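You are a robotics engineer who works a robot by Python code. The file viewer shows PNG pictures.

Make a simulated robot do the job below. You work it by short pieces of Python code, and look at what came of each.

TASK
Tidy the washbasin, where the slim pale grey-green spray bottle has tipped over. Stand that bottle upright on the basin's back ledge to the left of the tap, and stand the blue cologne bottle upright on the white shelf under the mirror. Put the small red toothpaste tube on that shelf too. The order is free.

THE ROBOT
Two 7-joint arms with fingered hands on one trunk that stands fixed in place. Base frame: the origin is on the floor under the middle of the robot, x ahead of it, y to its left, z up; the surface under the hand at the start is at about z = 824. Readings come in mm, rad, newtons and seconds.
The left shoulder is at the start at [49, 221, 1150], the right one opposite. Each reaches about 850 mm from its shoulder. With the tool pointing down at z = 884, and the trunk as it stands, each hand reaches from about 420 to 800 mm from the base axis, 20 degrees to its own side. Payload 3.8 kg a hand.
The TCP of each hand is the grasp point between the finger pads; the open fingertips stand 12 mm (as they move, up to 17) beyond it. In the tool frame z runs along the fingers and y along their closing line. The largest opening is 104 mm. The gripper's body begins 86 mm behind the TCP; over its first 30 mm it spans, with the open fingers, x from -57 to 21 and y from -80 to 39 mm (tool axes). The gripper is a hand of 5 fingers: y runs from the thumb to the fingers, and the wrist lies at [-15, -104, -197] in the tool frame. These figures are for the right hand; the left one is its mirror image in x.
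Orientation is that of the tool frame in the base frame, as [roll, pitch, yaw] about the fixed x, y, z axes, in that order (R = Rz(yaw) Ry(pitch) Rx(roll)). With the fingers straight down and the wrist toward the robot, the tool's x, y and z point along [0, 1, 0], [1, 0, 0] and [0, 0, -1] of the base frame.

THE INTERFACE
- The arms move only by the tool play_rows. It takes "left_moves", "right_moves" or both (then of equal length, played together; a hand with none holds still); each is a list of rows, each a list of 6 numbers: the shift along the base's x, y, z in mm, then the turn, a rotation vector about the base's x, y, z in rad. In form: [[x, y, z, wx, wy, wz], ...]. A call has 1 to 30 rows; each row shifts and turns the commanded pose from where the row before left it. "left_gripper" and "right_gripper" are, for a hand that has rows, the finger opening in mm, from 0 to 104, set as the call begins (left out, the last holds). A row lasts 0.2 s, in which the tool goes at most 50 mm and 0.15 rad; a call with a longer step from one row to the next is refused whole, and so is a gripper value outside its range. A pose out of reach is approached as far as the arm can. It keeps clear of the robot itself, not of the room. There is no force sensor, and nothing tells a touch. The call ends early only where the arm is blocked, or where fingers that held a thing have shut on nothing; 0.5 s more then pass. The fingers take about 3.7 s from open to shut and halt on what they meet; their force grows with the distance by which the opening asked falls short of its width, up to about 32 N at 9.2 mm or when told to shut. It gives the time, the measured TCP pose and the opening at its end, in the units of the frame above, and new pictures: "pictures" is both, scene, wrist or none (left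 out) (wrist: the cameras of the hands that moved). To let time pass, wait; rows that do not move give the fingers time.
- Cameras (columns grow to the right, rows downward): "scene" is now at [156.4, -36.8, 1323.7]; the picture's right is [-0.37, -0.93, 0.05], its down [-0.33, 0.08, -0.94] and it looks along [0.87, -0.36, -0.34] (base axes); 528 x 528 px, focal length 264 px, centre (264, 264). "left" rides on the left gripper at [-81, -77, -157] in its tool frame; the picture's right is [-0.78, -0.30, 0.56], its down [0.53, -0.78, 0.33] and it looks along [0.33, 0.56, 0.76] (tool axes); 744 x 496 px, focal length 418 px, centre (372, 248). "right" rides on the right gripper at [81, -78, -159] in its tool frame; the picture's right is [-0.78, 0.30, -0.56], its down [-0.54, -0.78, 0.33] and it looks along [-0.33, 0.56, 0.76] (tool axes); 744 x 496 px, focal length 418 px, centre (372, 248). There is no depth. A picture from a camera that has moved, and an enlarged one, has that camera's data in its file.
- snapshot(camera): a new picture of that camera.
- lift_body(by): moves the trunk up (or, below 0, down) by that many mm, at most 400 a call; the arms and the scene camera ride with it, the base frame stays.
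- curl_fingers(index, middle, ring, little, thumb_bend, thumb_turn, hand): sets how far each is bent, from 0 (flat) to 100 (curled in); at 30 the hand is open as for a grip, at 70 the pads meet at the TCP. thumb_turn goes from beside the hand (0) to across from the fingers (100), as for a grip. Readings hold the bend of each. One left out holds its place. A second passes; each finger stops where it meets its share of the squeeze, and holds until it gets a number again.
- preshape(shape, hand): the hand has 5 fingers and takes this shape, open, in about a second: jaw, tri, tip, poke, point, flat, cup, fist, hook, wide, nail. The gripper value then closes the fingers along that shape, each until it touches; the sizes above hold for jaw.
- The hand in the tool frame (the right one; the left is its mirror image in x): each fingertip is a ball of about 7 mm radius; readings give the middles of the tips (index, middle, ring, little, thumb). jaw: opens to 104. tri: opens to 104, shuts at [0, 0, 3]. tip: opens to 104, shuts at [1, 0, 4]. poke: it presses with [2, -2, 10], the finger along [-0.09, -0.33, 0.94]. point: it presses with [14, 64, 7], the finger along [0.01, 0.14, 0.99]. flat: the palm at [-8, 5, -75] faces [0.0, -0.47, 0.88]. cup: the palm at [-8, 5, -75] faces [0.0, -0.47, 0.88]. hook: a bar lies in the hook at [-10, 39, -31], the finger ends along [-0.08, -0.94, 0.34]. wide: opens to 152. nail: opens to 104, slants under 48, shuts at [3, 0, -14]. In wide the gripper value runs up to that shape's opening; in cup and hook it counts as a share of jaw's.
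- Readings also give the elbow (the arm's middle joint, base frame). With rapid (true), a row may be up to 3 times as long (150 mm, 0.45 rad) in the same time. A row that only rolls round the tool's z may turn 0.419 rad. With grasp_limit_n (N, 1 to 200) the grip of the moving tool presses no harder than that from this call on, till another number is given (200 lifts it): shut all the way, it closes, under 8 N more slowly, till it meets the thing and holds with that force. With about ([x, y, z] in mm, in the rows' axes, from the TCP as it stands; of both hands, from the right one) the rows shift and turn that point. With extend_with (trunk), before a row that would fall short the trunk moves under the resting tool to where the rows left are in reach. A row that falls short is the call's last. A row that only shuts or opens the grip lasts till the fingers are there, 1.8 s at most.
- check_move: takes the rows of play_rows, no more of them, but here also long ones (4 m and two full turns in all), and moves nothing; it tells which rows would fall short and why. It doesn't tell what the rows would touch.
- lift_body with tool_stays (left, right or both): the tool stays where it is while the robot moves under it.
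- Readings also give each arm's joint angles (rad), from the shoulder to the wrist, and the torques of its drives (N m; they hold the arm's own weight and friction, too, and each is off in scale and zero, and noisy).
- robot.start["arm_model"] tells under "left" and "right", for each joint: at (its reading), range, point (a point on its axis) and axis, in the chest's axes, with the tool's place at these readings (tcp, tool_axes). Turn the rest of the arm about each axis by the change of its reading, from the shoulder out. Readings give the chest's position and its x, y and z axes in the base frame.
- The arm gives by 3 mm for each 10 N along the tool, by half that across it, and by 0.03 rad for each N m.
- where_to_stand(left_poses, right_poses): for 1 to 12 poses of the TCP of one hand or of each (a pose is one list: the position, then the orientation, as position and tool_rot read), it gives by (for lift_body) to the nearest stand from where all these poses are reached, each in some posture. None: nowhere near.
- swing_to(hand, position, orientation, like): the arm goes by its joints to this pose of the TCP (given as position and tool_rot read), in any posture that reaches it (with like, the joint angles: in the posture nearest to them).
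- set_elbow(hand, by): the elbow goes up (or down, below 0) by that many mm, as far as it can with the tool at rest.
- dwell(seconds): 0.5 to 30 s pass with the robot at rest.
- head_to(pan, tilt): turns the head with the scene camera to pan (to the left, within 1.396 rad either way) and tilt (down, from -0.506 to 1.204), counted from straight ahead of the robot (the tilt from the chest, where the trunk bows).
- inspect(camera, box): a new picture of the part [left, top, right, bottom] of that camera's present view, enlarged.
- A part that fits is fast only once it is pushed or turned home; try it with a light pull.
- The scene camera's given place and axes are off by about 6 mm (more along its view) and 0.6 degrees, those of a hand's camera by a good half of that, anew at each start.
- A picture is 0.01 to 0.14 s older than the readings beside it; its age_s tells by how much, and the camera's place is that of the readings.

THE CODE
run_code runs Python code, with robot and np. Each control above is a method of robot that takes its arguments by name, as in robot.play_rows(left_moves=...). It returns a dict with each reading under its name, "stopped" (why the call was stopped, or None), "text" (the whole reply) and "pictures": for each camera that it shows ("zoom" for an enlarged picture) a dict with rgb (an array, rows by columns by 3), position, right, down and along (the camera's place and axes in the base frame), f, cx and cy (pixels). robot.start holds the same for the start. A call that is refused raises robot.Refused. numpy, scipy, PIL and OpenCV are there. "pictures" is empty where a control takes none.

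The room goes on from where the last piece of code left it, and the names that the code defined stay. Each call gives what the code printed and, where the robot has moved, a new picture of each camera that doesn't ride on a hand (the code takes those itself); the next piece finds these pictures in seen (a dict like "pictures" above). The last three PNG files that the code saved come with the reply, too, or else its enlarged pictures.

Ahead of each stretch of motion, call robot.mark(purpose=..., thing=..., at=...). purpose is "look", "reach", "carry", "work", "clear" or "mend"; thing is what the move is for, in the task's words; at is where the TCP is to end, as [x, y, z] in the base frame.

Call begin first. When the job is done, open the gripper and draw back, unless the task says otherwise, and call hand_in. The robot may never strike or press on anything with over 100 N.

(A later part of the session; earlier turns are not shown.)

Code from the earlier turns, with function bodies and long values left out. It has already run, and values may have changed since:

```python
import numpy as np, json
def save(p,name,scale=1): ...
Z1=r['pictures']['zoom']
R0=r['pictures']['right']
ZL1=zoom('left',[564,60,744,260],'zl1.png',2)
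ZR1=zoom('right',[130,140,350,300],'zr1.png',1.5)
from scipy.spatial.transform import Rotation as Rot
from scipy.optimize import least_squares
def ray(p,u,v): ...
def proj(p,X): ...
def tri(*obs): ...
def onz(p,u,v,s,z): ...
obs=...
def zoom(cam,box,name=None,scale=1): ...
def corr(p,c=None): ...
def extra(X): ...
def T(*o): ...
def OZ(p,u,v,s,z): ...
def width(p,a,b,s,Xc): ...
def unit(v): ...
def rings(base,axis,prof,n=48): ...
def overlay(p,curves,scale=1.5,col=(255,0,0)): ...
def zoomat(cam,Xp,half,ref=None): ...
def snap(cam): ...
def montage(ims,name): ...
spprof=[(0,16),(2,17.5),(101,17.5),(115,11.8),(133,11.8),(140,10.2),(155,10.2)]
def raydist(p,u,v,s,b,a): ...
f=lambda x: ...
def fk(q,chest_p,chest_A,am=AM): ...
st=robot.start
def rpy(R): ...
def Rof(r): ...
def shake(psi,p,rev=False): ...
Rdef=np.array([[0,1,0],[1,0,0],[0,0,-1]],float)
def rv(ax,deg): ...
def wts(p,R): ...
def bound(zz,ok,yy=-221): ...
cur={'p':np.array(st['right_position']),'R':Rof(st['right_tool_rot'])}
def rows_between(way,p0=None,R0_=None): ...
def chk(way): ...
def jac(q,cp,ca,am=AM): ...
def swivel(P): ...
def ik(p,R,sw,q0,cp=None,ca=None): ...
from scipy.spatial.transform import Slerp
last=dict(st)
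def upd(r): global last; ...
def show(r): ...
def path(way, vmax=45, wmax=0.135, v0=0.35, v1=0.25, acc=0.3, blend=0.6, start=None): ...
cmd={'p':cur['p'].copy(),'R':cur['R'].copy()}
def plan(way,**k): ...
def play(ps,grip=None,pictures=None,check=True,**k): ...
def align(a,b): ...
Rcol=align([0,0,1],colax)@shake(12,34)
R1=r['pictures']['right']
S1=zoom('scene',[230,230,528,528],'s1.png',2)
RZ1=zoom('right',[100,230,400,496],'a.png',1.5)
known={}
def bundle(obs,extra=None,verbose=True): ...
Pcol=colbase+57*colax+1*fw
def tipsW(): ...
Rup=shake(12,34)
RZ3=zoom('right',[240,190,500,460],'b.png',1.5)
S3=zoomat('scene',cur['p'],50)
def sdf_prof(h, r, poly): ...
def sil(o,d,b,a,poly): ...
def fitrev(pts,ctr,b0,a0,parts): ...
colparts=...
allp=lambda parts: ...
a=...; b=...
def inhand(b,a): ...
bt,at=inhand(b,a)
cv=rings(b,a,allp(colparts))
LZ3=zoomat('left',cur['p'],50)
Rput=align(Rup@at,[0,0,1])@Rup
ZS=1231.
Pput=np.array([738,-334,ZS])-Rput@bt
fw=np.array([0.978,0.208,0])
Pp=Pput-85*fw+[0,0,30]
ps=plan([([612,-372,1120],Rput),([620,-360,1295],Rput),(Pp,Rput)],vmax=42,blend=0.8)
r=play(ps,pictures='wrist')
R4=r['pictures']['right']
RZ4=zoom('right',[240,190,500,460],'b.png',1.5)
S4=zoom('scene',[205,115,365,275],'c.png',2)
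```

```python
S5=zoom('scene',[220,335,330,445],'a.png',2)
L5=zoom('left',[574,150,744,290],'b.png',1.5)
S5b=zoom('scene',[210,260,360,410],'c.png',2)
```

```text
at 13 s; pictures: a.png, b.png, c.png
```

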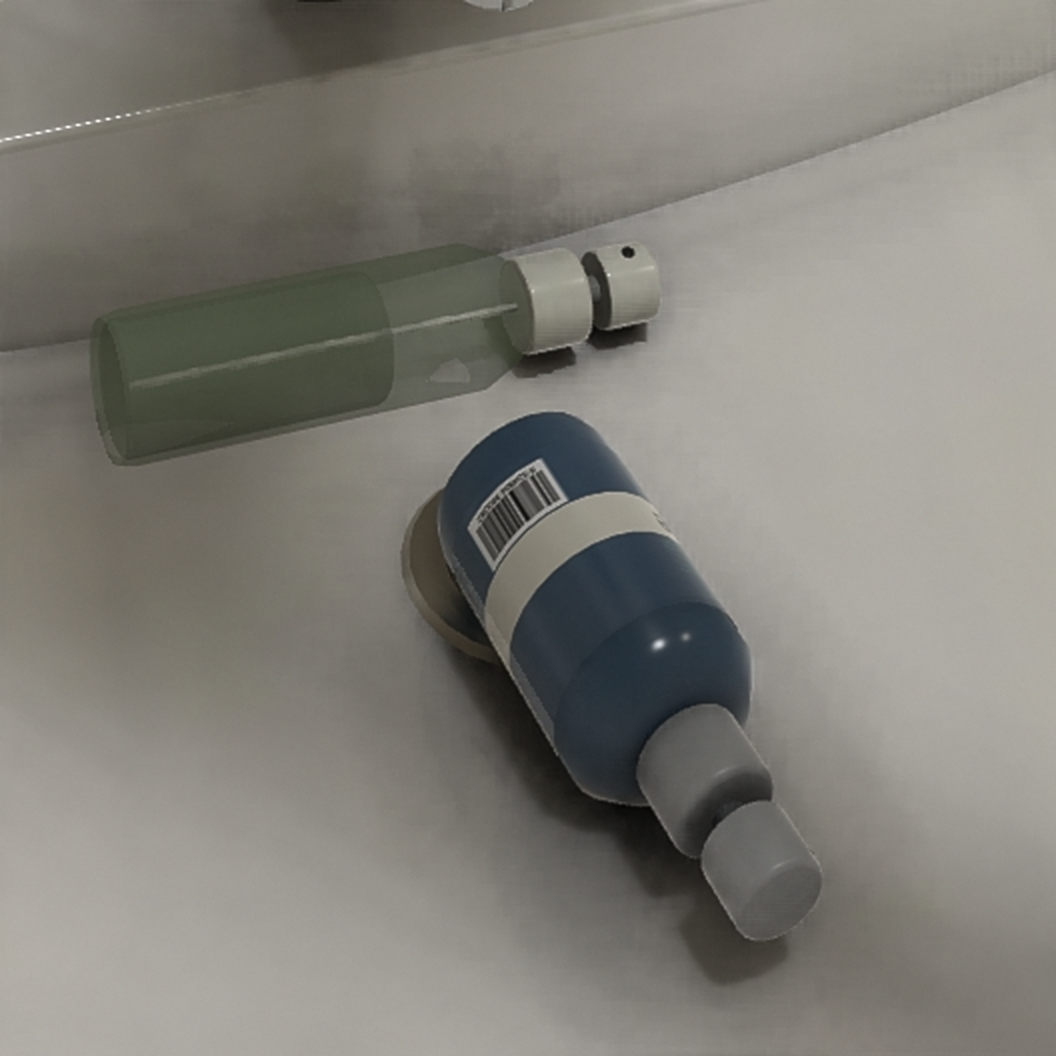

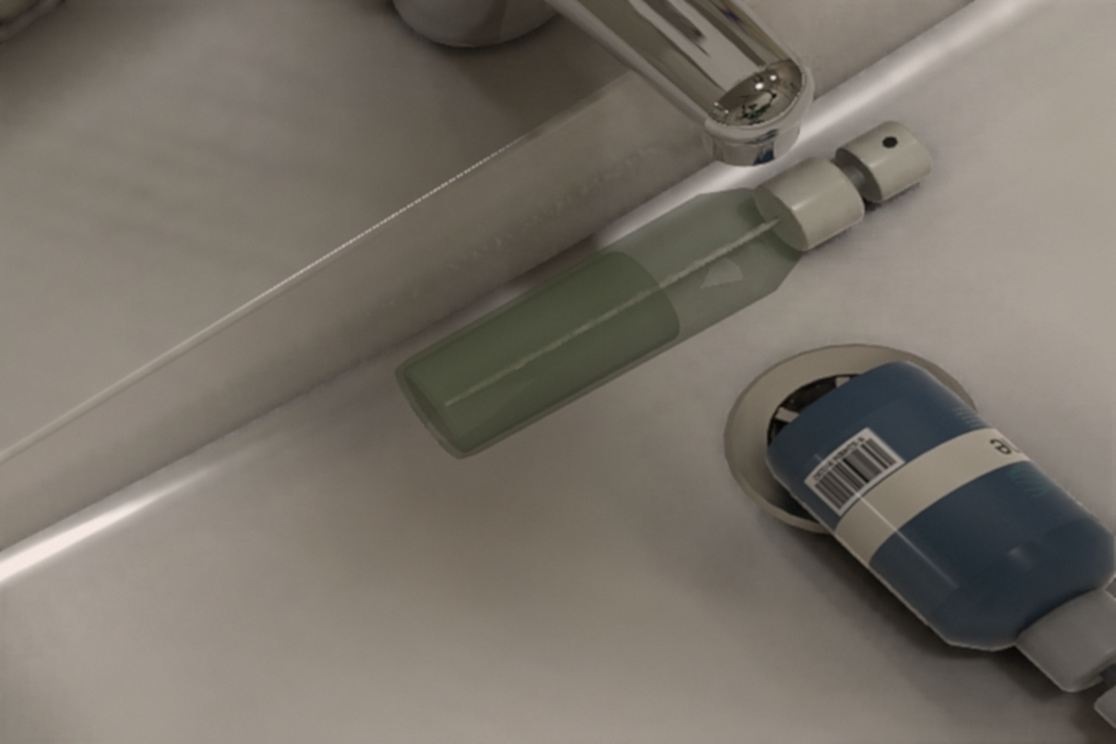

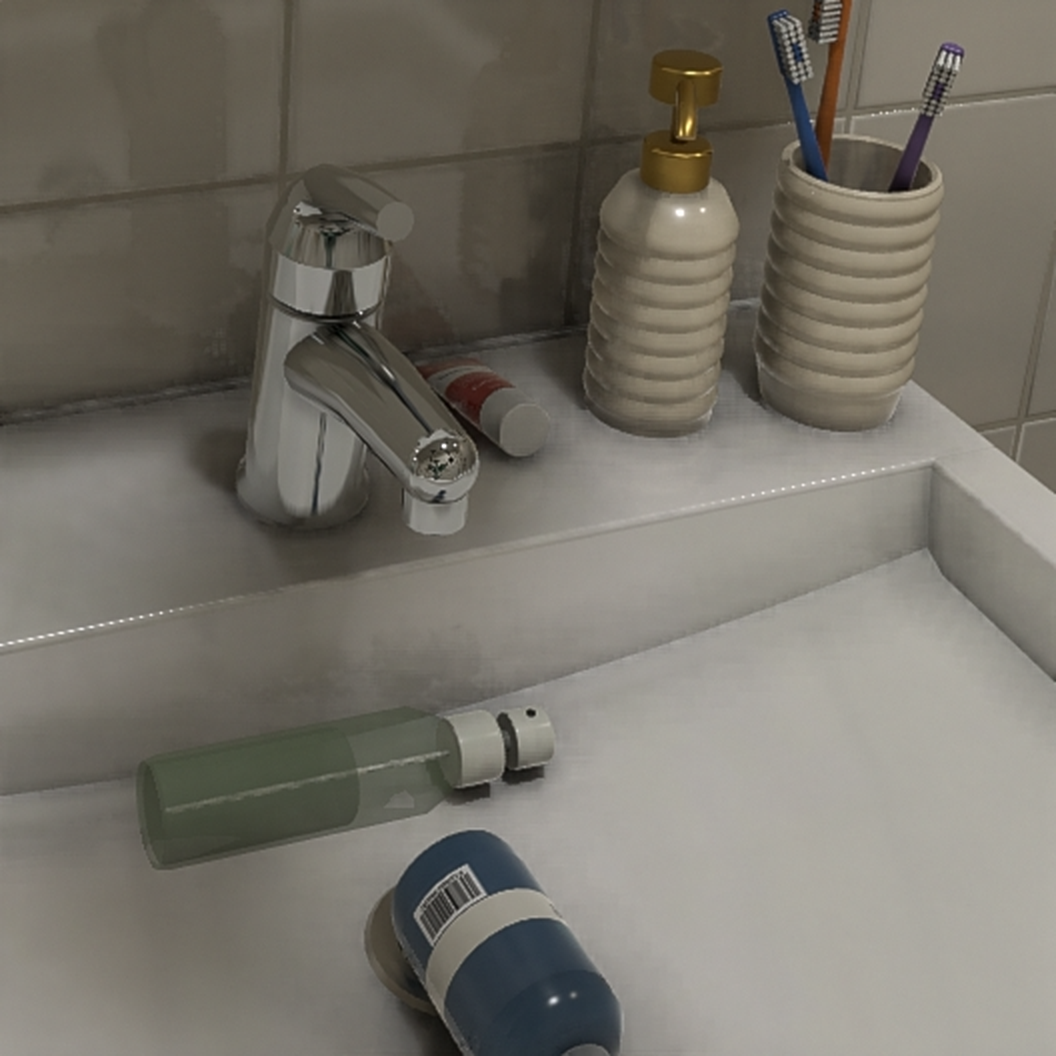

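```python
obs['difTop'].append((RZ4,508,130,1.5));obs['difTopL'].append((RZ4,269,120,1.5));obs['difBot'].append((RZ4,589,297,1.5));obs['difTopR'].append((R4,575,249,1.5));obs['stickR'].append((R4,539,6,1.5))
obs['crimpL']+= [(RZ4,505,691,1.5),(RZ3,57,362,1.5)];obs['crimpR']+=[(RZ4,540,630,1.5),(RZ3,133,269,1.5)];obs['tubecap'].append((RZ3,252,367,1.5))
cal,X=bundle(obs,extra)
cb,ca=fitrev([(S5,2,'body',[(440,520),(480,610),(555,760),(620,803),(752,690),(700,575),(610,450),(550,411),(480,441)]),(S5,2,'cap',[(703,870),(765,940),(821,880),(790,820)]),(S5,2,'collar',[(660,820),(750,738)]),
 (L5,1.5,'body',[(767,455),(830,391),(900,361),(1020,450),(1100,530),(840,543),(930,626),(985,650)])],[(S5,2,121,779,901)],[605,-275,843],[-1,0,0.03],colparts)
print(cb+121*ca)
sb=T((ZL1,846,835,2),(ZR1,146,338,1.5),(Z1,149,816,2))[0];sh=T((ZL1,1273,597,2),(ZR1,488,549,1.5),(Z1,526,738,2),(RZ1,706,569,1.5));print(sb,sh)
spbase=sb;spax=unit(sh[0]-sb)
cv=rings(cb,ca,allp(colparts))+rings(spbase,spax,spprof)
overlay(S5,cv,2).save('a.png');overlay(L5,cv,1.5).save('b.png')
```

```text
scene [3.839 1.682 5.044] [ 0.193  0.498 -0.01 ]
left [ 0.59  -0.247 -6.285] [0.453 0.207 0.216]
right [-1.347 -1.825 -1.895] [ 0.094 -0.006 -0.127]
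drain [ 596.7 -276.5  817.6] [[0.2, 0.0], [0.1, 0.0], [-0.2, -0.0]]
hole [ 662.8 -334.7  842.5] [[0.0, 0.6], [1.0, 0.6], [-0.4, -0.4], [-0.1, 0.1]]
coltop [ 668.2 -360.6  938.8] [[0.4, 3.7], [2.6, -1.4], [0.0, 2.1], [-0.4, -0.7]]
lever [ 687.1 -276.7 1044.7] [[0.4, -0.1], [0.1, 0.3], [-0.9, -0.1]]
tubecap [ 757.4 -373.1  903. ] [[-0.3, -0.5], [1.3, 0.3], [-0.7, -0.1], [-0.7, -0.6], [1.2, 1.0]]
crimpR [ 838.  -389.7  891.6] [[0.4, -1.1], [0.9, 0.7], [0.4, -0.2], [-0.6, 1.3]]
crimpL [ 839.6 -355.7  890.1] [[-1.7, 0.1], [0.0, -1.4], [-1.4, -0.3], [1.0, -0.0], [2.5, -0.3]]
inBR [ 703.6 -544.3  888. ] [[0.9, -0.7], [-0.7, -0.2], [1.0, 0.6]]
inBL [705.4  -8.3 887.4] [[0.9, 0.3], [-0.1, 0.1], [-0.6, -1.0]]
inFL [402.5  -8.  887.4] [[-0.6, 0.4], [0.6, -0.1]]
inFR [ 402.1 -545.8  887.5] [[0.4, 0.9], [-0.9, 0.1]]
A0 [853.5 146.5 986.3] [[0.6, -0.0], [-0.7, 0.4]]
A1 [853.   -0.8 986.2] [[0.9, -2.1], [-1.3, 0.2], [-0.5, -0.2]]
A2 [ 852.7 -147.7  986.4] [[0.8, -1.7], [-1.4, -0.1], [-0.4, -0.1]]
A3 [ 851.5 -295.5  987. ] [[0.1, -0.9], [0.4, 0.0], [-0.9, 2.7]]
A4 [ 852.7 -443.4  986.2] [[0.6, 1.3], [-1.1, 0.4], [-0.4, -0.4]]
Z0 [853.5 146.4 785.2] [[-1.0, -3.3], [2.5, 1.9], [0.3, -0.2]]
difTop [ 712.1 -410.9 1299.5] [[-1.2, -0.7], [3.3, 0.5], [-0.6, -0.2]]
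difBot [ 711.  -410.4 1233.6] [[-2.1, 2.3], [-0.1, -1.2], [-0.9, -0.7]]
difTopL [ 778.6 -397.2 1298.8] [[-0.5, 0.5], [-0.8, -0.3], [0.0, -0.4]]
difTopR [ 725.9 -477.4 1299.7] [[1.0, 1.4], [0.0, -1.2], [-0.8, 1.4]]
difBotR [ 728.6 -479.1 1231.8] [[0.2, 0.6], [-0.7, -0.3]]
stickR [ 712.6 -485.7 1405.3] [[0.1, 0.3], [1.4, -1.0], [-0.7, 0.8]]
cream [ 793.8  -65.2 1282.3] [[-0.6, 0.4], [0.8, 0.0]]
soaptop [ 780.6 -447.2 1052.5] [[0.0, 0.1], [-0.1, -0.0]]
tip1_0 [ 623.8 -414.9  919.9] [[0.7, -1.4]]
tip1_1 [ 614.2 -419.   906.2] [[0.3, 0.1]]
tip1_2 [ 602.6 -423.3  895.6] [[0.0, -0.4]]
base [ 598.219 -273.153  839.034] axis [-0.999 -0.041  0.016] res [-0.7 -0.7  1.4 -0.3  0.   0.2 -0.6  0.1  0.  -0.4  0.4  0.1  0.1  0.1  0.7 -0.  -0.1  0.   0.4 -1.1  1.   0.1 -0.5  0.2  0.   0.1]
[ 477.336 -278.093  841.026]
[ 662.4 -186.2  838.3] (array([ 661.7, -333.1,  833.2]), [0.3, 0.1, 0.4, 0.2])
at 13 s; pictures: a.png, b.png
```

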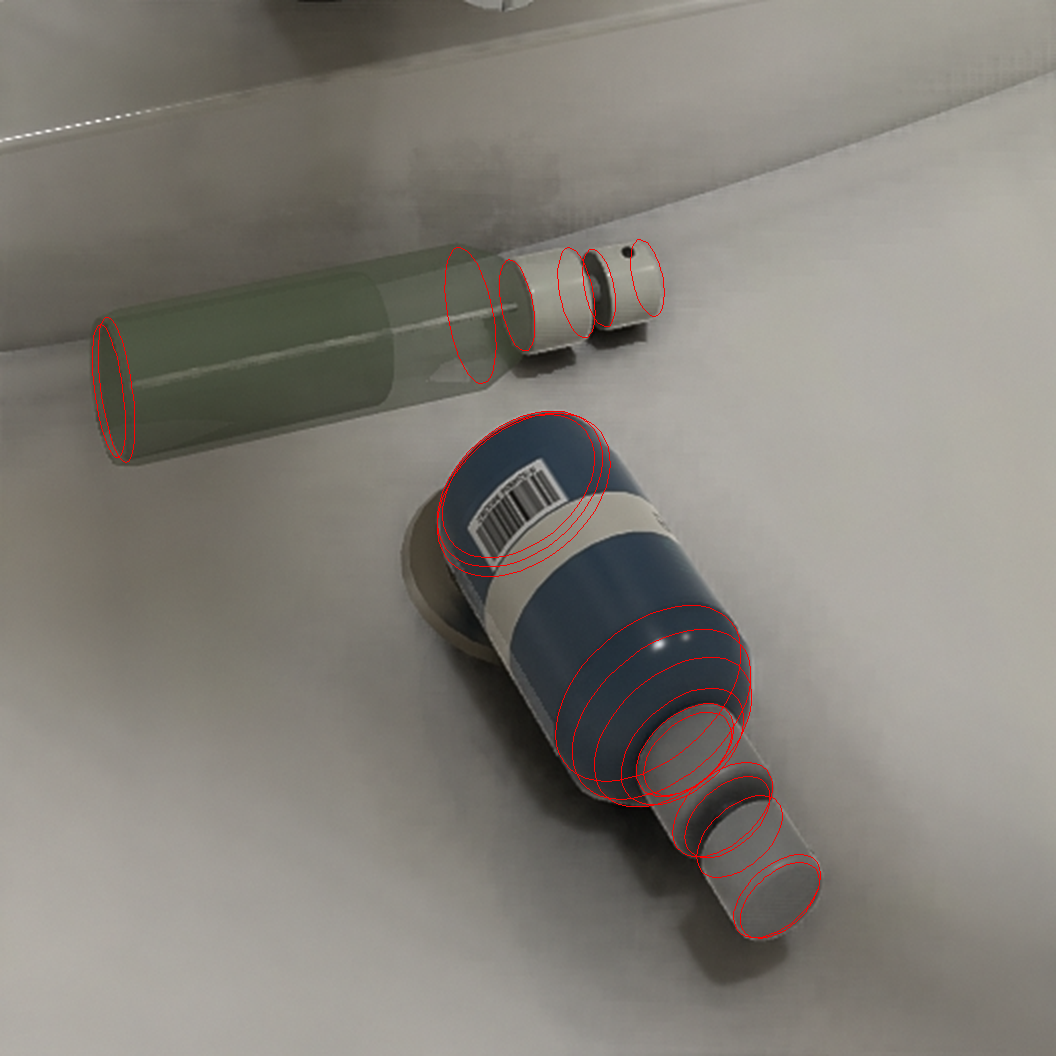

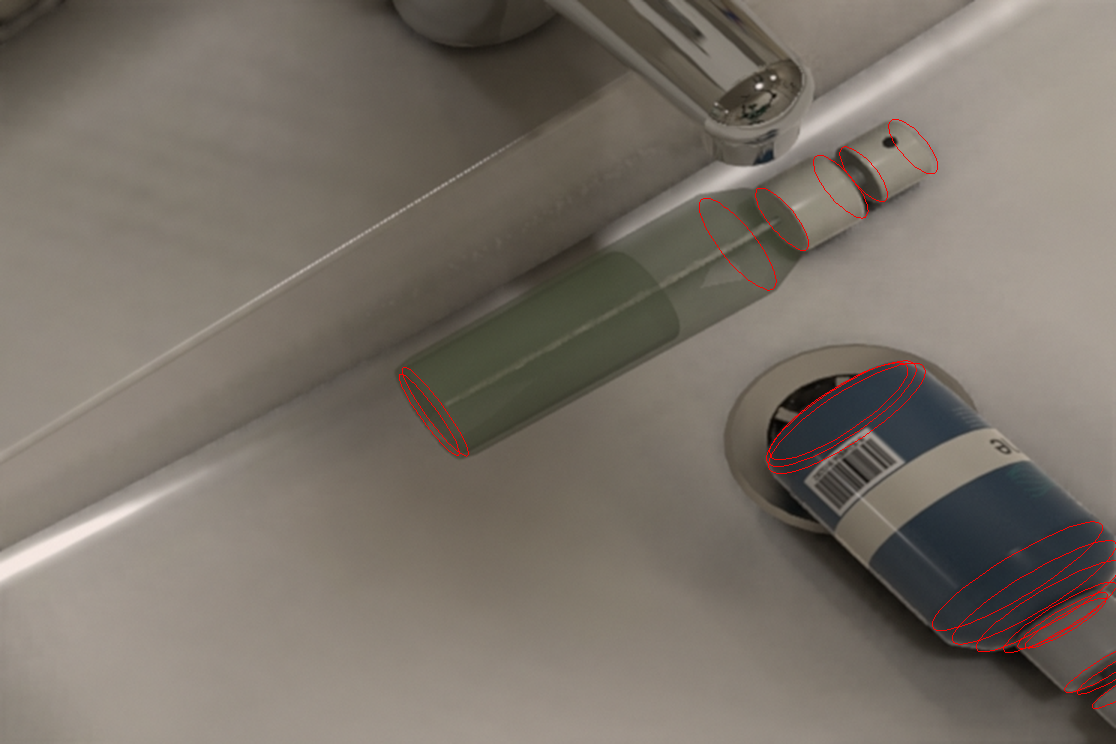

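```python
def toolcam(p):
    # rays in the tool frame for a right-hand picture
    q=dict(p);q['position']=np.array([81,-78,-159.]);A=Rof(st['right_tool_rot']).T
    q['position']=A@(R0['position']-np.array(st['right_position']));q['right']=A@R0['right'];q['down']=A@R0['down'];q['along']=A@R0['along'];return corr(q)
def onx(p,u,v,s,x):
    o,d=ray(toolcam(p),u/s,v/s);return (o+d*(x-o[0])/d[0]).round(1)
print('38: idx tip',onx(RZ4,560,243,1.5,6),'DIP',onx(RZ4,587,160,1.5,15),'PIP',onx(RZ4,670,77,1.5,17),'mid tip',onx(RZ4,634,287,1.5,-11),'thumb IP',onx(RZ4,500,548,1.5,10))
print('75: idx tip',onx(R1,572,376,1.5,6),'DIP',onx(R1,584,341,1.5,15),'PIP',onx(R1,627,308,1.5,17),'thumb IP',onx(R1,510,635,1.5,10))
print('104: idx tip',onx(R0,585,345,1.5,6),'DIP',onx(R0,590,325,1.5,15),'PIP',onx(R0,625,311,1.5,17),'thumb IP',onx(R0,498,650,1.5,10))
def onxS(u,v,x):
    o,d=ray(corr(S4),u/2,v/2);o=cur['R'].T@(o-cur['p']);d=cur['R'].T@d;return (o+d*(x-o[0])/d[0]).round(1)
print('little PIP',onxS(940,465,-52),'DIP',onxS(888,494,-50),'tip',onxS(838,497,-42),'corner',onxS(995,405,-56))
S6=zoom('scene',[280,30,450,200],'a.png',2)
pose6=(cur['p'].copy(),cur['R'].copy(),dict(last))
```

```text
38: idx tip [ 6.  26.9  3.4] DIP [ 15.   32.4 -14.5] PIP [ 17.   38.  -37.1] mid tip [-11.   27.3   2.6] thumb IP [ 10.  -34.3 -20.4]
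75: idx tip [ 6.  44.3  2.8] DIP [ 15.   44.7 -15.8] PIP [ 17.   44.  -39.9] thumb IP [ 10.  -47.  -22.4]
104: idx tip [ 6.  58.   1.4] DIP [ 15.   51.7 -15.9] PIP [ 17.   43.1 -39.3] thumb IP [ 10.  -50.5 -19.1]
little PIP [-52.   33.7 -43.2] DIP [-50.   31.6 -24.2] tip [-42.   27.8  -9.6] corner [-56.   14.9 -79.4]
at 13 s; pictures: a.png
```

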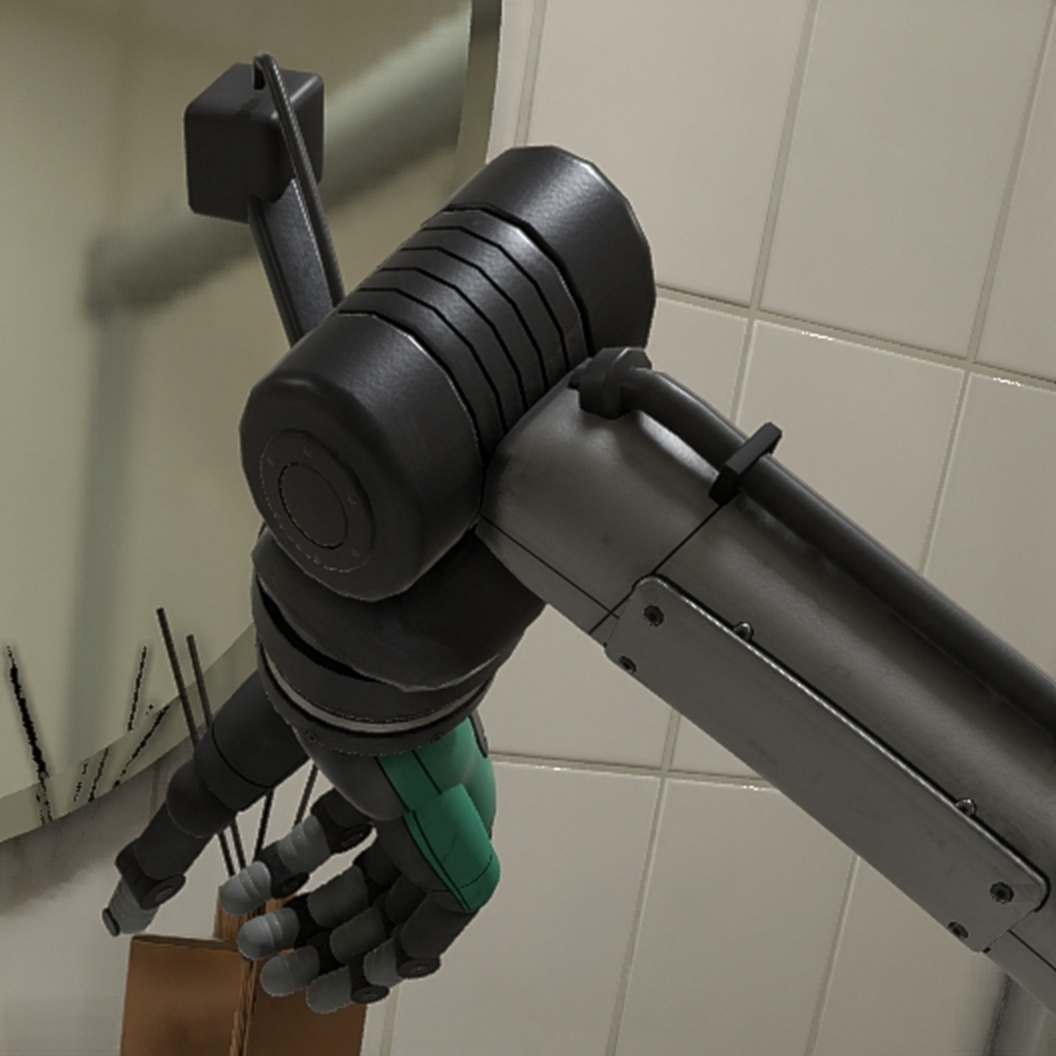

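```python
def chain(pts,name,step=5):
    out=[]
    for (a,ra),(b,rb) in zip(pts,pts[1:]):
        a,b=np.array(a,float),np.array(b,float);n=max(2,int(np.linalg.norm(b-a)/step)+1)
        out+=[(a+(b-a)*t,ra+(rb-ra)*t,name) for t in np.linspace(0,1,n)]
    return out
def hand(w,tri_=False):
    t=w/2+7;e=t-26;S=[]
    S+=chain([((6,t,3.5),7.5),((6,32.4+.66*e,-15),9),((7,38+.25*e,-38),10),((10,20,-68),13),((2,-45,-118),20)],'index')
    S+=chain([((-11,t,4),7.5),((-11,38+.7*e,-13),9),((-11,47+.35*e,-37),10.5),((-10,25,-66),13),((-12,-45,-118),24)],'middle')
    if not tri_:
        S+=chain([((-27.5,t,0),7.5),((-27.5,35+.7*e,-17),9),((-28,42+.3*e,-40),10),((-28,22,-70),13),((-22,-45,-118),24)],'ring')
        S+=chain([((-42,t,-12),7.5),((-43,32+.6*e,-27),8),((-44,34+.25*e,-45),9),((-45,15,-75),13),((-36,-45,-118),20)],'little')
    else:
        S+=chain([((-27,-25,-55),7.5),((-27.5,-18,-35),9),((-28,8,-26),10),((-28,22,-70),13),((-22,-45,-118),24)],'ring')
        S+=chain([((-40,-22,-60),7.5),((-42,-16,-45),8),((-44,4,-38),9),((-45,15,-75),13),((-36,-45,-118),20)],'little')
    S+=chain([((0,-t-1,2),9),((0,-34-.6*e,-21),12),((2,-42-.2*e,-50),15),((3,-42,-90),19)],'thumb')
    S+=chain([((-15,-66,-146),38),((-15,-85,-170),38),((-15,-104,-197),56)],'wrist')
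    S+=chain([((20,-68,-150),9),((85,-85,-168),9)],'stalk')+[(np.array([85,-85,-168.]),26,'cam')]
    return np.array([s[0] for s in S]),np.array([s[1] for s in S]),[s[2] for s in S]
def sbox(lo,hi):
    lo,hi=np.array(lo,float),np.array(hi,float)
    def f(P):
        q=np.maximum(lo-P,P-hi);return np.linalg.norm(np.maximum(q,0),axis=1)+np.minimum(q.max(1),0)
    return f
def obox(c,half,yaw):
    b=sbox(-np.array(half),half);R=rv([0,0,1],yaw);return lambda P:b((P-c)@R)
def scap(a,b,r):
    a,b=np.array(a,float),np.array(b,float)
    def f(P):
        t=np.clip((P-a)@(b-a)/((b-a)@(b-a)),0,1);return np.linalg.norm(P-a-t[:,None]*(b-a),axis=1)-r
    return f
def scyl(x,y,r,z0,z1):
    def f(P):
        q=np.stack([np.hypot(P[:,0]-x,P[:,1]-y)-r,np.maximum(z0-P[:,2],P[:,2]-z1)],1);return np.linalg.norm(np.maximum(q,0),axis=1)+np.minimum(q.max(1),0)
    return f
ENV={'wall':lambda P:846-P[:,0],'ledge':sbox([703,-580,700],[860,30,888]),'front':sbox([335,-580,600],[403,30,888]),'rimR':sbox([335,-580,700],[860,-544,888]),'rimL':sbox([335,-9,700],[860,30,888]),
'floor':lambda P:P[:,2]-(816+np.minimum(4.5e-4*(P[:,1]+277)**2,35)),
'spout':scap([637,-276.5,980],[735,-276.5,968],18),'aer':scyl(638,-276.5,12,953,980),'tap':scap([763,-276.5,890],[745,-276.5,1015],27),'lever':scap([690,-276.5,1044],[750,-276.5,1032],11),
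'plug':scyl(820,-310,20,888,915),'soap':scyl(781,-447,31.5,888,1005),'pump':scap([781,-447,1040],[745,-440,1040],14),'cup':scyl(762,-528,40,888,1080),
'shelf':sbox([683,-560,1198],[850,0,1232]),'cream':scyl(794,-65,36,1231,1283),'swab':obox([789,-234,1266],[42,47,35],9),'diff':obox([752.5,-437.5,1266],[34,34,34],12),'sticks':scyl(752,-440,62,1340,1430),
'mirror':sbox([822,-580,1312],[860,30,1900]),'spray':scap(spbase+15*spax,spbase+140*spax,17.5)}
def clear(ps,w,held=None,thr=40,skip=(),tri_=False):
    C,r,nm=hand(w,tri_)
    if held is not None:
        C=np.vstack([C,held]);r=np.r_[r,np.zeros(len(held))];nm=nm+['held']*len(held)
    best={}
    for i,(p,R) in enumerate(ps):
        P=C@R.T+p
        for k,f in ENV.items():
            if k in skip: continue
            d=f(P)-r;j=d.argmin()
            if d[j]<best.get(k,(1e9,))[0]: best[k]=(round(float(d[j]),1),nm[j],i)
    return {k:v for k,v in sorted(best.items(),key=lambda kv:kv[1][0]) if v[0]<thr}
def grip_lying(base,ax,h,phi,theta,beyond):
    # index side toward the base; tool leans toward the top by phi; theta turns about the axis (fingers up)
    y=unit(np.cross([0,0,-1],-ax));dn=np.cross(-ax,y);ph=np.radians(phi)
    z=dn*np.cos(ph)-ax*np.sin(ph);R=np.stack([np.cross(y,z),y,z],1)
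    Rt=rv(ax,theta);R=Rt@R
    return base+h*ax-beyond*(Rt@dn),R
Pg,Rg=grip_lying(cb,ca,31,12,0,3.0);print(Pg,Rg.T)
bt=Rg.T@(cb-Pg);at=Rg.T@ca;held=np.vstack(rings(bt,at,allp(colparts),16))
Rput=shake(5,12,True);print(Rput@at);Pput=np.array([738,-348,1232])-Rput@bt;print(Pput)
Ppre=Pg-70*Rg[:,2]
ps1=plan([([600,-350,1300],Slerp([0,1],Rot.from_matrix([cmd['R'],Rg]))(0.05).as_matrix()),(Pg-170*Rg[:,2],Rg),(Ppre,Rg)],blend=0.9)
print(len(ps1),clear(ps1,76),clear(path([(Pg,Rg)],start=(Ppre,Rg),vmax=10),76))
Rmid=rv([0,1,0],-35)@Rdef
w2=[(Pg+[-5,0,30],Rg),([560,-320,915],Rmid),([600,-350,1010],Rput),([620,-355,1260],Rput),(Pput+[-70,-6,22],Rput),(Pput+[0,0,14],Rput),(Pput,Rput)]
ps2=path(w2,start=(Pg,Rg));print(len(ps2),clear(ps2,44,held),clear([(Pput,Rput)],64))
print(chk([ps1[i] for i in range(2,len(ps1),3)]+[(Pg,Rg)]+ps2[1::2]+[ps2[-1]]))
q=np.array(last['right_joint angles'])
for nm,(p,R) in [('g',(Pg,Rg))]+list(enumerate(w2)):
    for sw in (30,60,90):
        q,e=ik(np.array(p,float),R,sw,np.array([1,0.4,-np.radians(sw),1,0.5,-1,0]))
        if q[5]>0: q=q+[0,0,0,0,np.pi,-2*q[5],np.pi]
        print(nm,sw,((q+np.pi)%(2*np.pi)-np.pi).round(2),round(e,3))
```

```text
[ 567.298 -274.417  842.544] [[ 0.981  0.04   0.192]
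 [ 0.041 -0.999  0.   ]
 [ 0.192  0.008 -0.981]]
[0. 0. 1.]
[ 735.011 -348.261 1263.   ]
13 {} {'floor': (12.2, 'middle', 9)}
37 {'shelf': (0.0, 'held', 36), 'diff': (9.2, 'thumb', 36), 'floor': (10.6, 'held', 0), 'sticks': (20.2, 'held', 35), 'swab': (28.1, 'middle', 36), 'spout': (29.1, 'index', 21), 'front': (30.6, 'cam', 22), 'aer': (35.9, 'index', 21)} {'diff': (5.1, 'thumb', 0), 'shelf': (16.9, 'index', 0), 'swab': (20.3, 'middle', 0)}
every row is in reach
g 30 [ 0.72  0.33 -0.46  1.59 -0.18 -1.99  1.77] 0.0
g 60 [ 1.    0.63 -0.94  1.59  0.36 -1.96  2.15] 0.0
g 90 [ 1.49  0.74 -1.61  1.59  0.84 -1.76  2.45] 0.0
0 30 [ 0.75  0.33 -0.45  1.64 -0.18 -2.07  1.73] 0.0
0 60 [ 1.04  0.65 -0.93  1.64  0.39 -2.03  2.14] 0.0
0 90 [ 1.54  0.77 -1.6   1.64  0.88 -1.81  2.44] 0.0
1 30 [ 0.06  0.48  0.16  2.11  0.37 -0.79  0.16] 0.0
1 60 [ 0.02  0.95 -0.03  2.11  0.2  -0.67  0.79] 0.0
1 90 [ 0.44  1.41 -0.65  2.11 -0.07 -0.64  1.5 ] 0.0
2 30 [ 0.36  0.64  0.29  1.7   1.66 -1.11 -2.34] 0.0
2 60 [ 0.25  1.04  0.05  1.7   2.12 -0.76 -2.49] 0.0
2 90 [ 0.62  1.44 -0.64  1.7   2.9  -0.53 -2.99] 0.0
3 30 [ 1.12  0.88 -0.05  1.5   1.67 -1.26 -1.92] 0.0
3 60 [ 1.39  1.24 -0.66  1.5   2.13 -0.94 -2.04] 0.0
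3 90 [ 2.68  1.28 -2.27  1.5   2.77 -0.73 -2.39] 0.0
4 30 [ 1.39  0.82 -0.26  1.24  1.67 -1.25 -2.  ] 0.0
4 60 [ 1.7   1.09 -0.93  1.24  2.15 -0.98 -2.11] 0.0
4 90 [ 2.41  1.12 -2.    1.24  2.77 -0.8  -2.39] 0.0
5 30 [ 1.62  0.67 -0.44  0.82  1.68 -1.21 -2.22] 0.0
5 60 [ 1.83  0.83 -1.06  0.82  2.2  -1.03 -2.3 ] 0.0
5 90 [ 2.15  0.86 -1.78  0.82  2.79 -0.91 -2.49] 0.0
6 30 [ 1.57  0.68 -0.42  0.87  1.68 -1.2  -2.22] 0.0
6 60 [ 1.78  0.85 -1.03  0.87  2.19 -1.01 -2.31] 0.0
6 90 [ 2.13  0.89 -1.77  0.87  2.8  -0.88 -2.51] 0.0
at 13 s; pictures: scene
```

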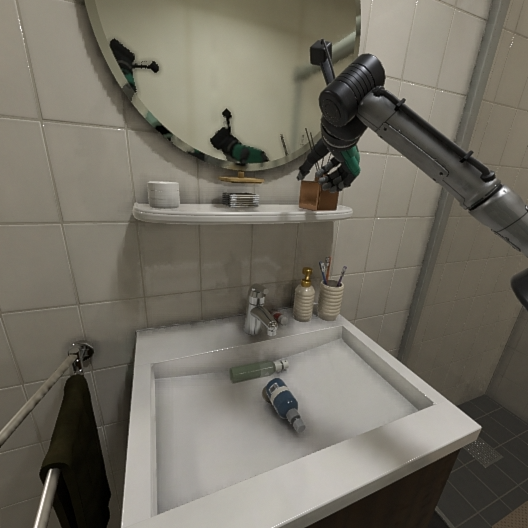

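```python
robot.mark(purpose='mend',thing='blue cologne bottle',at=Pg.round(1).tolist())
r=play(ps1,grip=76,pictures='wrist')
R7=r['pictures']['right']
cv=rings(cb,ca,allp(colparts))+rings(spbase,spax,spprof)+list(tipsW())
overlay(R7,cv,1.5).save('a.png')
RZ7=zoomat('right',cb+40*ca,110,R7);overlay(RZ7,cv,1.5).save('b.png')
S7=zoom('scene',[170,250,370,450],'c.png',2)
```

```text
13 rows; err [-0.185  3.165  2.656] [-0.004 -0.001 -0.001]
stopped None t 16.7
  right_position [553.7, -271.8, 913.9]
  right_tool_rot [3.137, -0.194, 0.041]
  right_gripper_width 73.2
  right_bend [41.0, 41.0, 41.0, 41.0, 43.0, 99.0]
  right_fingertips [[6.1, 45.1, 3.6], [-10.7, 45.6, 3.9], [-28.3, 46.0, 1.5], [-43.4, 46.1, -13.6], [0.5, -46.0, 2.7]]
  right_joint angles [1.805, 0.784, -1.822, 1.712, 1.068, -1.782, 2.503]
  right_joint torques [15.32, -0.31, 8.21, -0.03, -0.69, -0.5, 0.04]
  right_elbow [275.6, -407.1, 1163.8]
  chest position [9.3, -1.5, 1155.6]
at 17 s; pictures: scene, a.png, b.png, c.png
```

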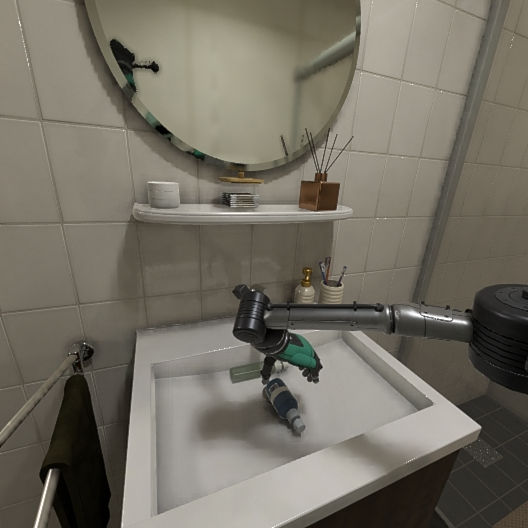

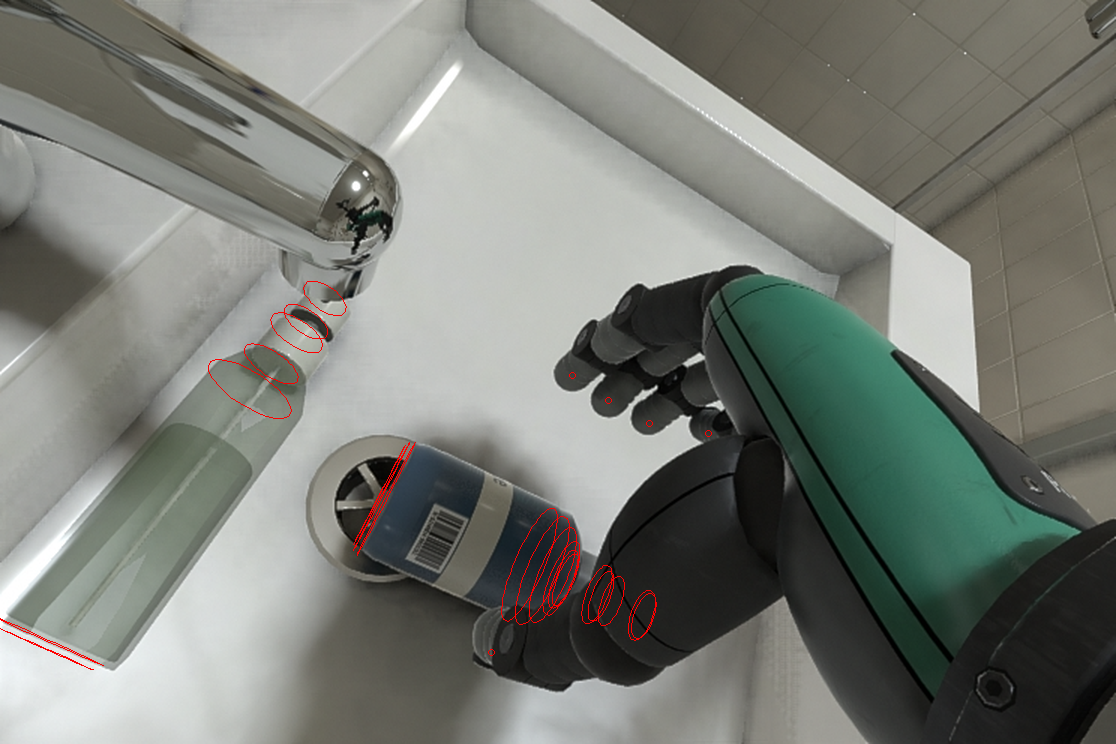

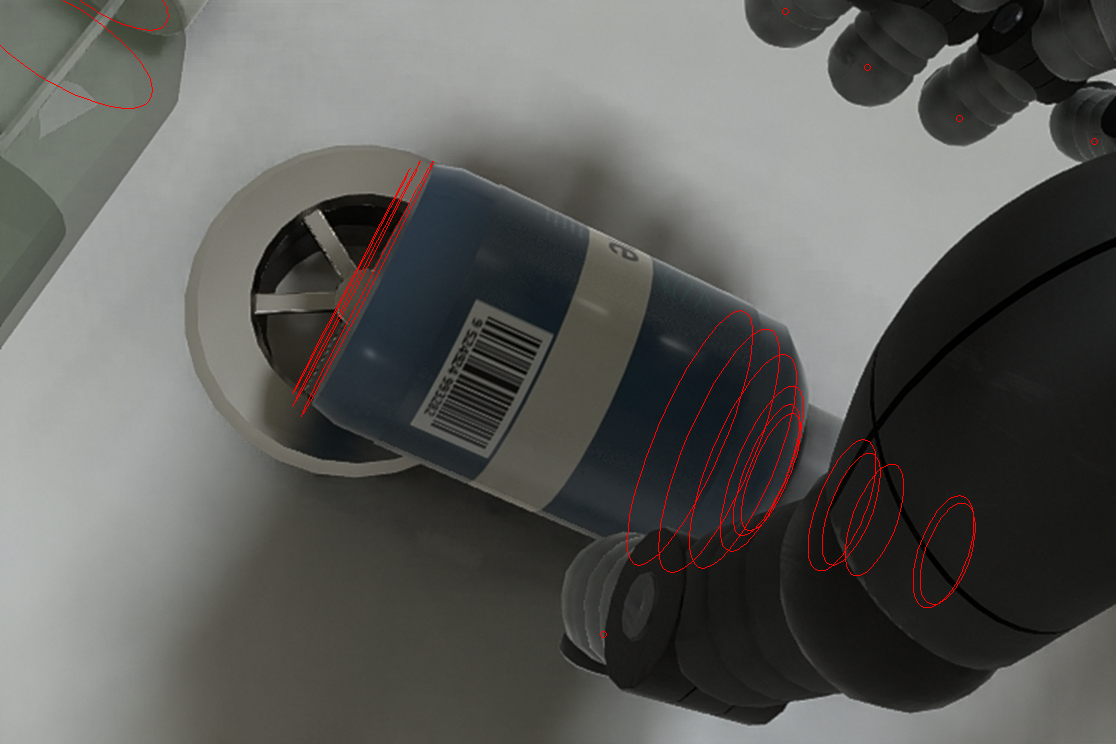

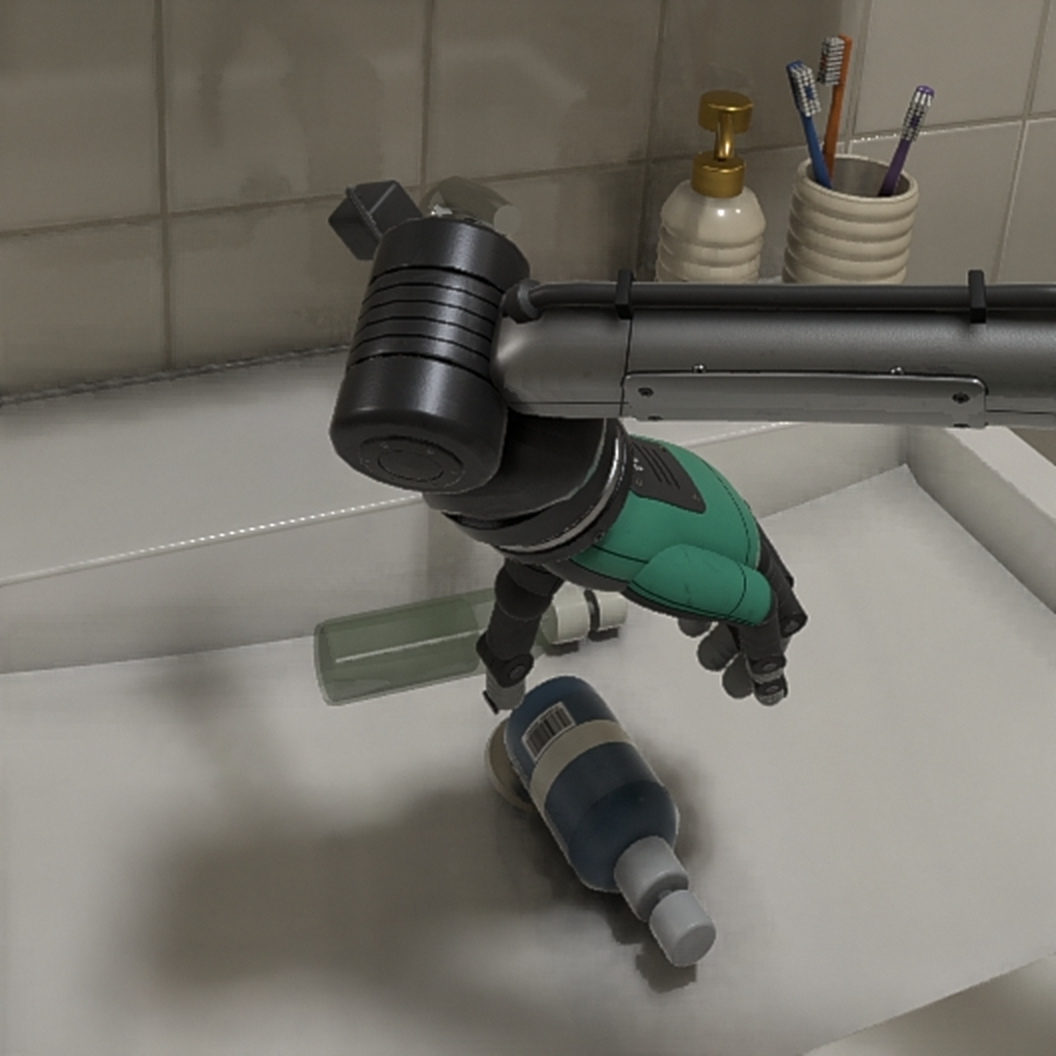

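```python
obs['drain'].append((RZ7,365,299,1.5));obs['inFR'].append((R7,893,247,1.5))
obs['dip']=[(ZL1,863,824,2),(ZR1,160,347,1.5),(Z1,166,811,2),(R7,72,627,1.5)]
obs['outFR']=[(R7,971,263,1.5),(S1,891,700,2)]
def pkey(p): return (p['cam'],)+tuple(np.round(p['position'],1))
def corr(p,c=None):
    c=c or cal;e=c[p['cam']]+c.get(pkey(p),0)
    Rm=np.stack([p['right'],p['down'],p['along']],1).astype(float)
    U,_,Vt=np.linalg.svd(Rm);Rm=U@Vt
    R2=Rm@Rot.from_rotvec(e[3:]).as_matrix()
    q=dict(p);q['position']=np.array(p['position'])+Rm@e[:3];q['right'],q['down'],q['along']=R2.T
    return q
def bundle(obs,extra=None,verbose=True):
    keys=list(obs);X0=np.concatenate([known[k] if k in known else tri(*obs[k])[0] for k in keys])
    sig={'scene':[3.5,3.5,6,.006,.006,.006],'left':[2,2,3.5,.0035,.0035,.0035],'right':[2,2,3.5,.0035,.0035,.0035]}
    for k in keys:
        for o in obs[k]: sig.setdefault(pkey(o[0]),[.7,.7,.7,.002,.002,.002] if o[0]['cam']!='scene' else [.3,.3,.3,.0007,.0007,.0007])
    n=6*len(sig)
    def f(x,det=False):
        c={m:x[6*i:6*i+6]*sig[m] for i,m in enumerate(sig)}
        res=[x[:n]];X=dict(zip(keys,x[n:].reshape(-1,3)));cache={};D={}
        for k in keys:
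            for p,u,v,s in obs[k]:
                if id(p) not in cache: cache[id(p)]=corr(p,c)
                q=cache[id(p)]
                e=(proj(q,X[k])-np.array([u,v])/s)
                res.append(e/np.hypot(1.5/s,q['f']*0.0007));D.setdefault(k,[]).append(np.round(e*s,1).tolist())
            if k in known: res.append((X[k]-known[k])/1.0)
        if extra: res.append(np.array(extra(X)))
        if det: return c,X,D
        return np.concatenate(res)
    s=least_squares(f,np.r_[np.zeros(n),X0],loss='soft_l1',f_scale=2.0,max_nfev=30)
    c,X,D=f(s.x,True)
    if verbose:
        for m in c: print(m if isinstance(m,str) else [m[0]]+[float(v) for v in m[1:]],c[m][:3],np.degrees(c[m][3:]))
        for k in keys: print(k,X[k].round(1),D[k])
    return c,X
cal,X=bundle(obs,extra)
colparts={'body':[(0,20.5),(5,23.6),(66,23.8),(72,22.8),(77,20),(81,15.5),(83,11)],'collar':[(82,12.3),(98,12.3),(100,10.5)],'cap':[(104,10.5),(119,10.5),(120,9.5)]}
cb,ca=fitrev([(S5,2,'body',[(440,520),(480,610),(555,760),(620,803),(752,690),(700,575),(610,450),(550,411),(480,441)]),(S5,2,'cap',[(703,870),(765,940),(821,880),(790,820)]),(S5,2,'collar',[(660,820),(750,738)]),
 (L5,1.5,'body',[(767,455),(830,391),(900,361),(1020,450),(1100,530),(840,543),(930,626),(985,650)]),(RZ7,1.5,'body',[(432,164),(368,285),(313,401),(400,452),(560,527),(550,207),(740,298),(806,395)])],[(S5,2,120,779,901)],cb,ca,colparts)
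overlay(RZ7,rings(cb,ca,allp(colparts)),1.5).save('b.png')
```

```text
scene [4.1   0.687 3.673] [ 0.179  0.444 -0.057]
left [ 0.012  0.493 -7.396] [0.31  0.164 0.149]
right [-1.83  -1.632 -4.955] [ 0.088  0.055 -0.192]
['left', 353.7, -73.9, 1622.2] [ 0.002  0.06  -0.206] [0.085 0.051 0.047]
['right', 320.9, -277.5, 1589.8] [-0.131  0.299  0.104] [ 0.035 -0.039  0.009]
['scene', 156.4, -36.8, 1323.7] [0.015 0.025 0.006] [-0.001  0.004  0.003]
['right', 598.5, -193.2, 1083.6] [-0.184 -0.101 -0.497] [ 0.025 -0.014 -0.023]
['right', 503.8, -301.2, 1062.2] [ 0.244 -0.595 -0.169] [0.021 0.009 0.012]
['right', 534.4, -315.9, 1118.3] [0.321 0.059 0.188] [-0.002  0.067 -0.006]
['right', 563.1, -286.8, 1474.1] [-0.174 -0.3    0.022] [ 0.008  0.029 -0.036]
['right', 563.0, -287.0, 1474.3] [-0.276  0.424  0.163] [-0.06  -0.033 -0.013]
['scene', 156.2, -36.6, 1324.0] [ 0.011 -0.02   0.003] [ 0.003  0.001 -0.004]
drain [ 594.8 -275.6  819.7] [[0.0, -0.4], [0.5, -0.4], [-0.0, 0.3], [0.2, 0.3]]
hole [ 660.7 -333.4  845.1] [[-0.2, 0.4], [0.7, 0.1], [-0.3, -0.7], [0.3, 0.2]]
coltop [ 666.  -359.2  941.5] [[0.2, 3.6], [2.0, -2.1], [0.2, 1.3], [-0.1, -0.7]]
lever [ 685.1 -275.6 1046.5] [[0.2, 0.0], [0.2, 0.3], [-0.7, -0.2]]
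tubecap [ 754.7 -371.6  905.6] [[0.0, -0.2], [0.3, 0.5], [-0.2, -0.3], [0.0, 0.0], [-0.0, 0.3]]
crimpR [ 836.4 -388.7  892.6] [[0.1, -1.1], [0.6, 1.4], [0.1, 0.0], [-0.6, 1.0]]
crimpL [ 837.1 -354.4  892.3] [[-1.4, -0.2], [-0.5, -0.9], [-0.5, 0.2], [1.1, 0.6], [1.2, -1.2]]
inBR [ 701.8 -543.   890.1] [[0.6, -1.0], [0.1, -0.4], [1.1, 1.0]]
inBL [703.   -7.6 889.4] [[0.6, 0.6], [0.6, 0.5], [-1.1, -0.7]]
inFL [400.7  -7.7 889.5] [[-0.5, 0.2], [0.5, 0.1]]
inFR [ 400.4 -543.9  888.9] [[-0.7, 0.4], [-1.1, 1.3], [0.5, -1.6]]
A0 [850.3 146.9 988.3] [[0.5, -0.2], [-0.6, 0.6]]
A1 [850.3   0.1 988.2] [[0.5, -1.8], [-0.9, 0.9], [-1.0, -0.6]]
A2 [ 850.2 -146.6  988.4] [[0.4, -1.6], [-1.4, 0.5], [-0.5, -0.5]]
A3 [ 849.  -294.1  989.1] [[-0.1, -1.0], [0.1, 0.3], [-0.7, 2.3]]
A4 [ 850.8 -442.   988.3] [[0.3, 1.1], [-0.8, -0.2], [-0.3, -0.1]]
Z0 [850.4 146.8 787.7] [[-0.7, -2.7], [2.1, 1.5], [0.3, -0.2]]
difTop [ 711.6 -410.1 1300.7] [[-0.6, -1.1], [3.2, 0.6], [-0.4, 0.1]]
difBot [ 710.1 -409.5 1234.8] [[-1.7, 2.1], [-0.1, -1.1], [-0.8, -0.6]]
difTopL [ 778.3 -396.3 1300. ] [[-0.1, 0.1], [-1.2, -0.2], [0.4, -0.3]]
difTopR [ 725.5 -476.4 1300.6] [[0.4, 0.8], [-0.5, -0.6], [-0.3, 0.5]]
difBotR [ 727.6 -478.2 1233.1] [[0.1, 0.4], [-0.5, -0.2]]
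stickR [ 713.  -485.3 1406.3] [[0.0, -0.2], [1.0, -0.2], [-0.3, 0.4]]
cream [ 791.8  -64.4 1283.4] [[-0.7, 0.4], [1.0, 0.0]]
soaptop [ 779.3 -446.1 1054. ] [[-0.0, -0.1], [0.2, 0.1]]
tip1_0 [ 623.9 -415.2  920.1] [[0.4, -0.7]]
tip1_1 [ 614.1 -419.3  906.4] [[0.0, 0.3]]
tip1_2 [ 602.2 -423.7  895.7] [[-0.3, -0.1]]
dip [ 659.3 -191.4  842. ] [[1.0, 0.9], [-0.0, -0.3], [0.7, 0.0], [-0.6, 0.0]]
outFR [ 334.4 -579.4  889.3] [[-0.1, 0.4], [0.2, -0.3]]
base [ 596.492 -270.936  843.591] axis [-0.998 -0.058 -0.015] res [-0.4 -0.7  1.3 -0.2  0.1  0.2 -0.6  0.1 -0.4 -0.5  0.5  0.3  0.2 -0.   0.8  1.2 -0.1  0.  -0.3 -1.9  1.6  0.9  0.1  1.6 -1.3  0.1 -0.6  0.1  1.1  1.1 -1.5
  0.1 -0.1  0.1]
at 17 s; pictures: b.png
```

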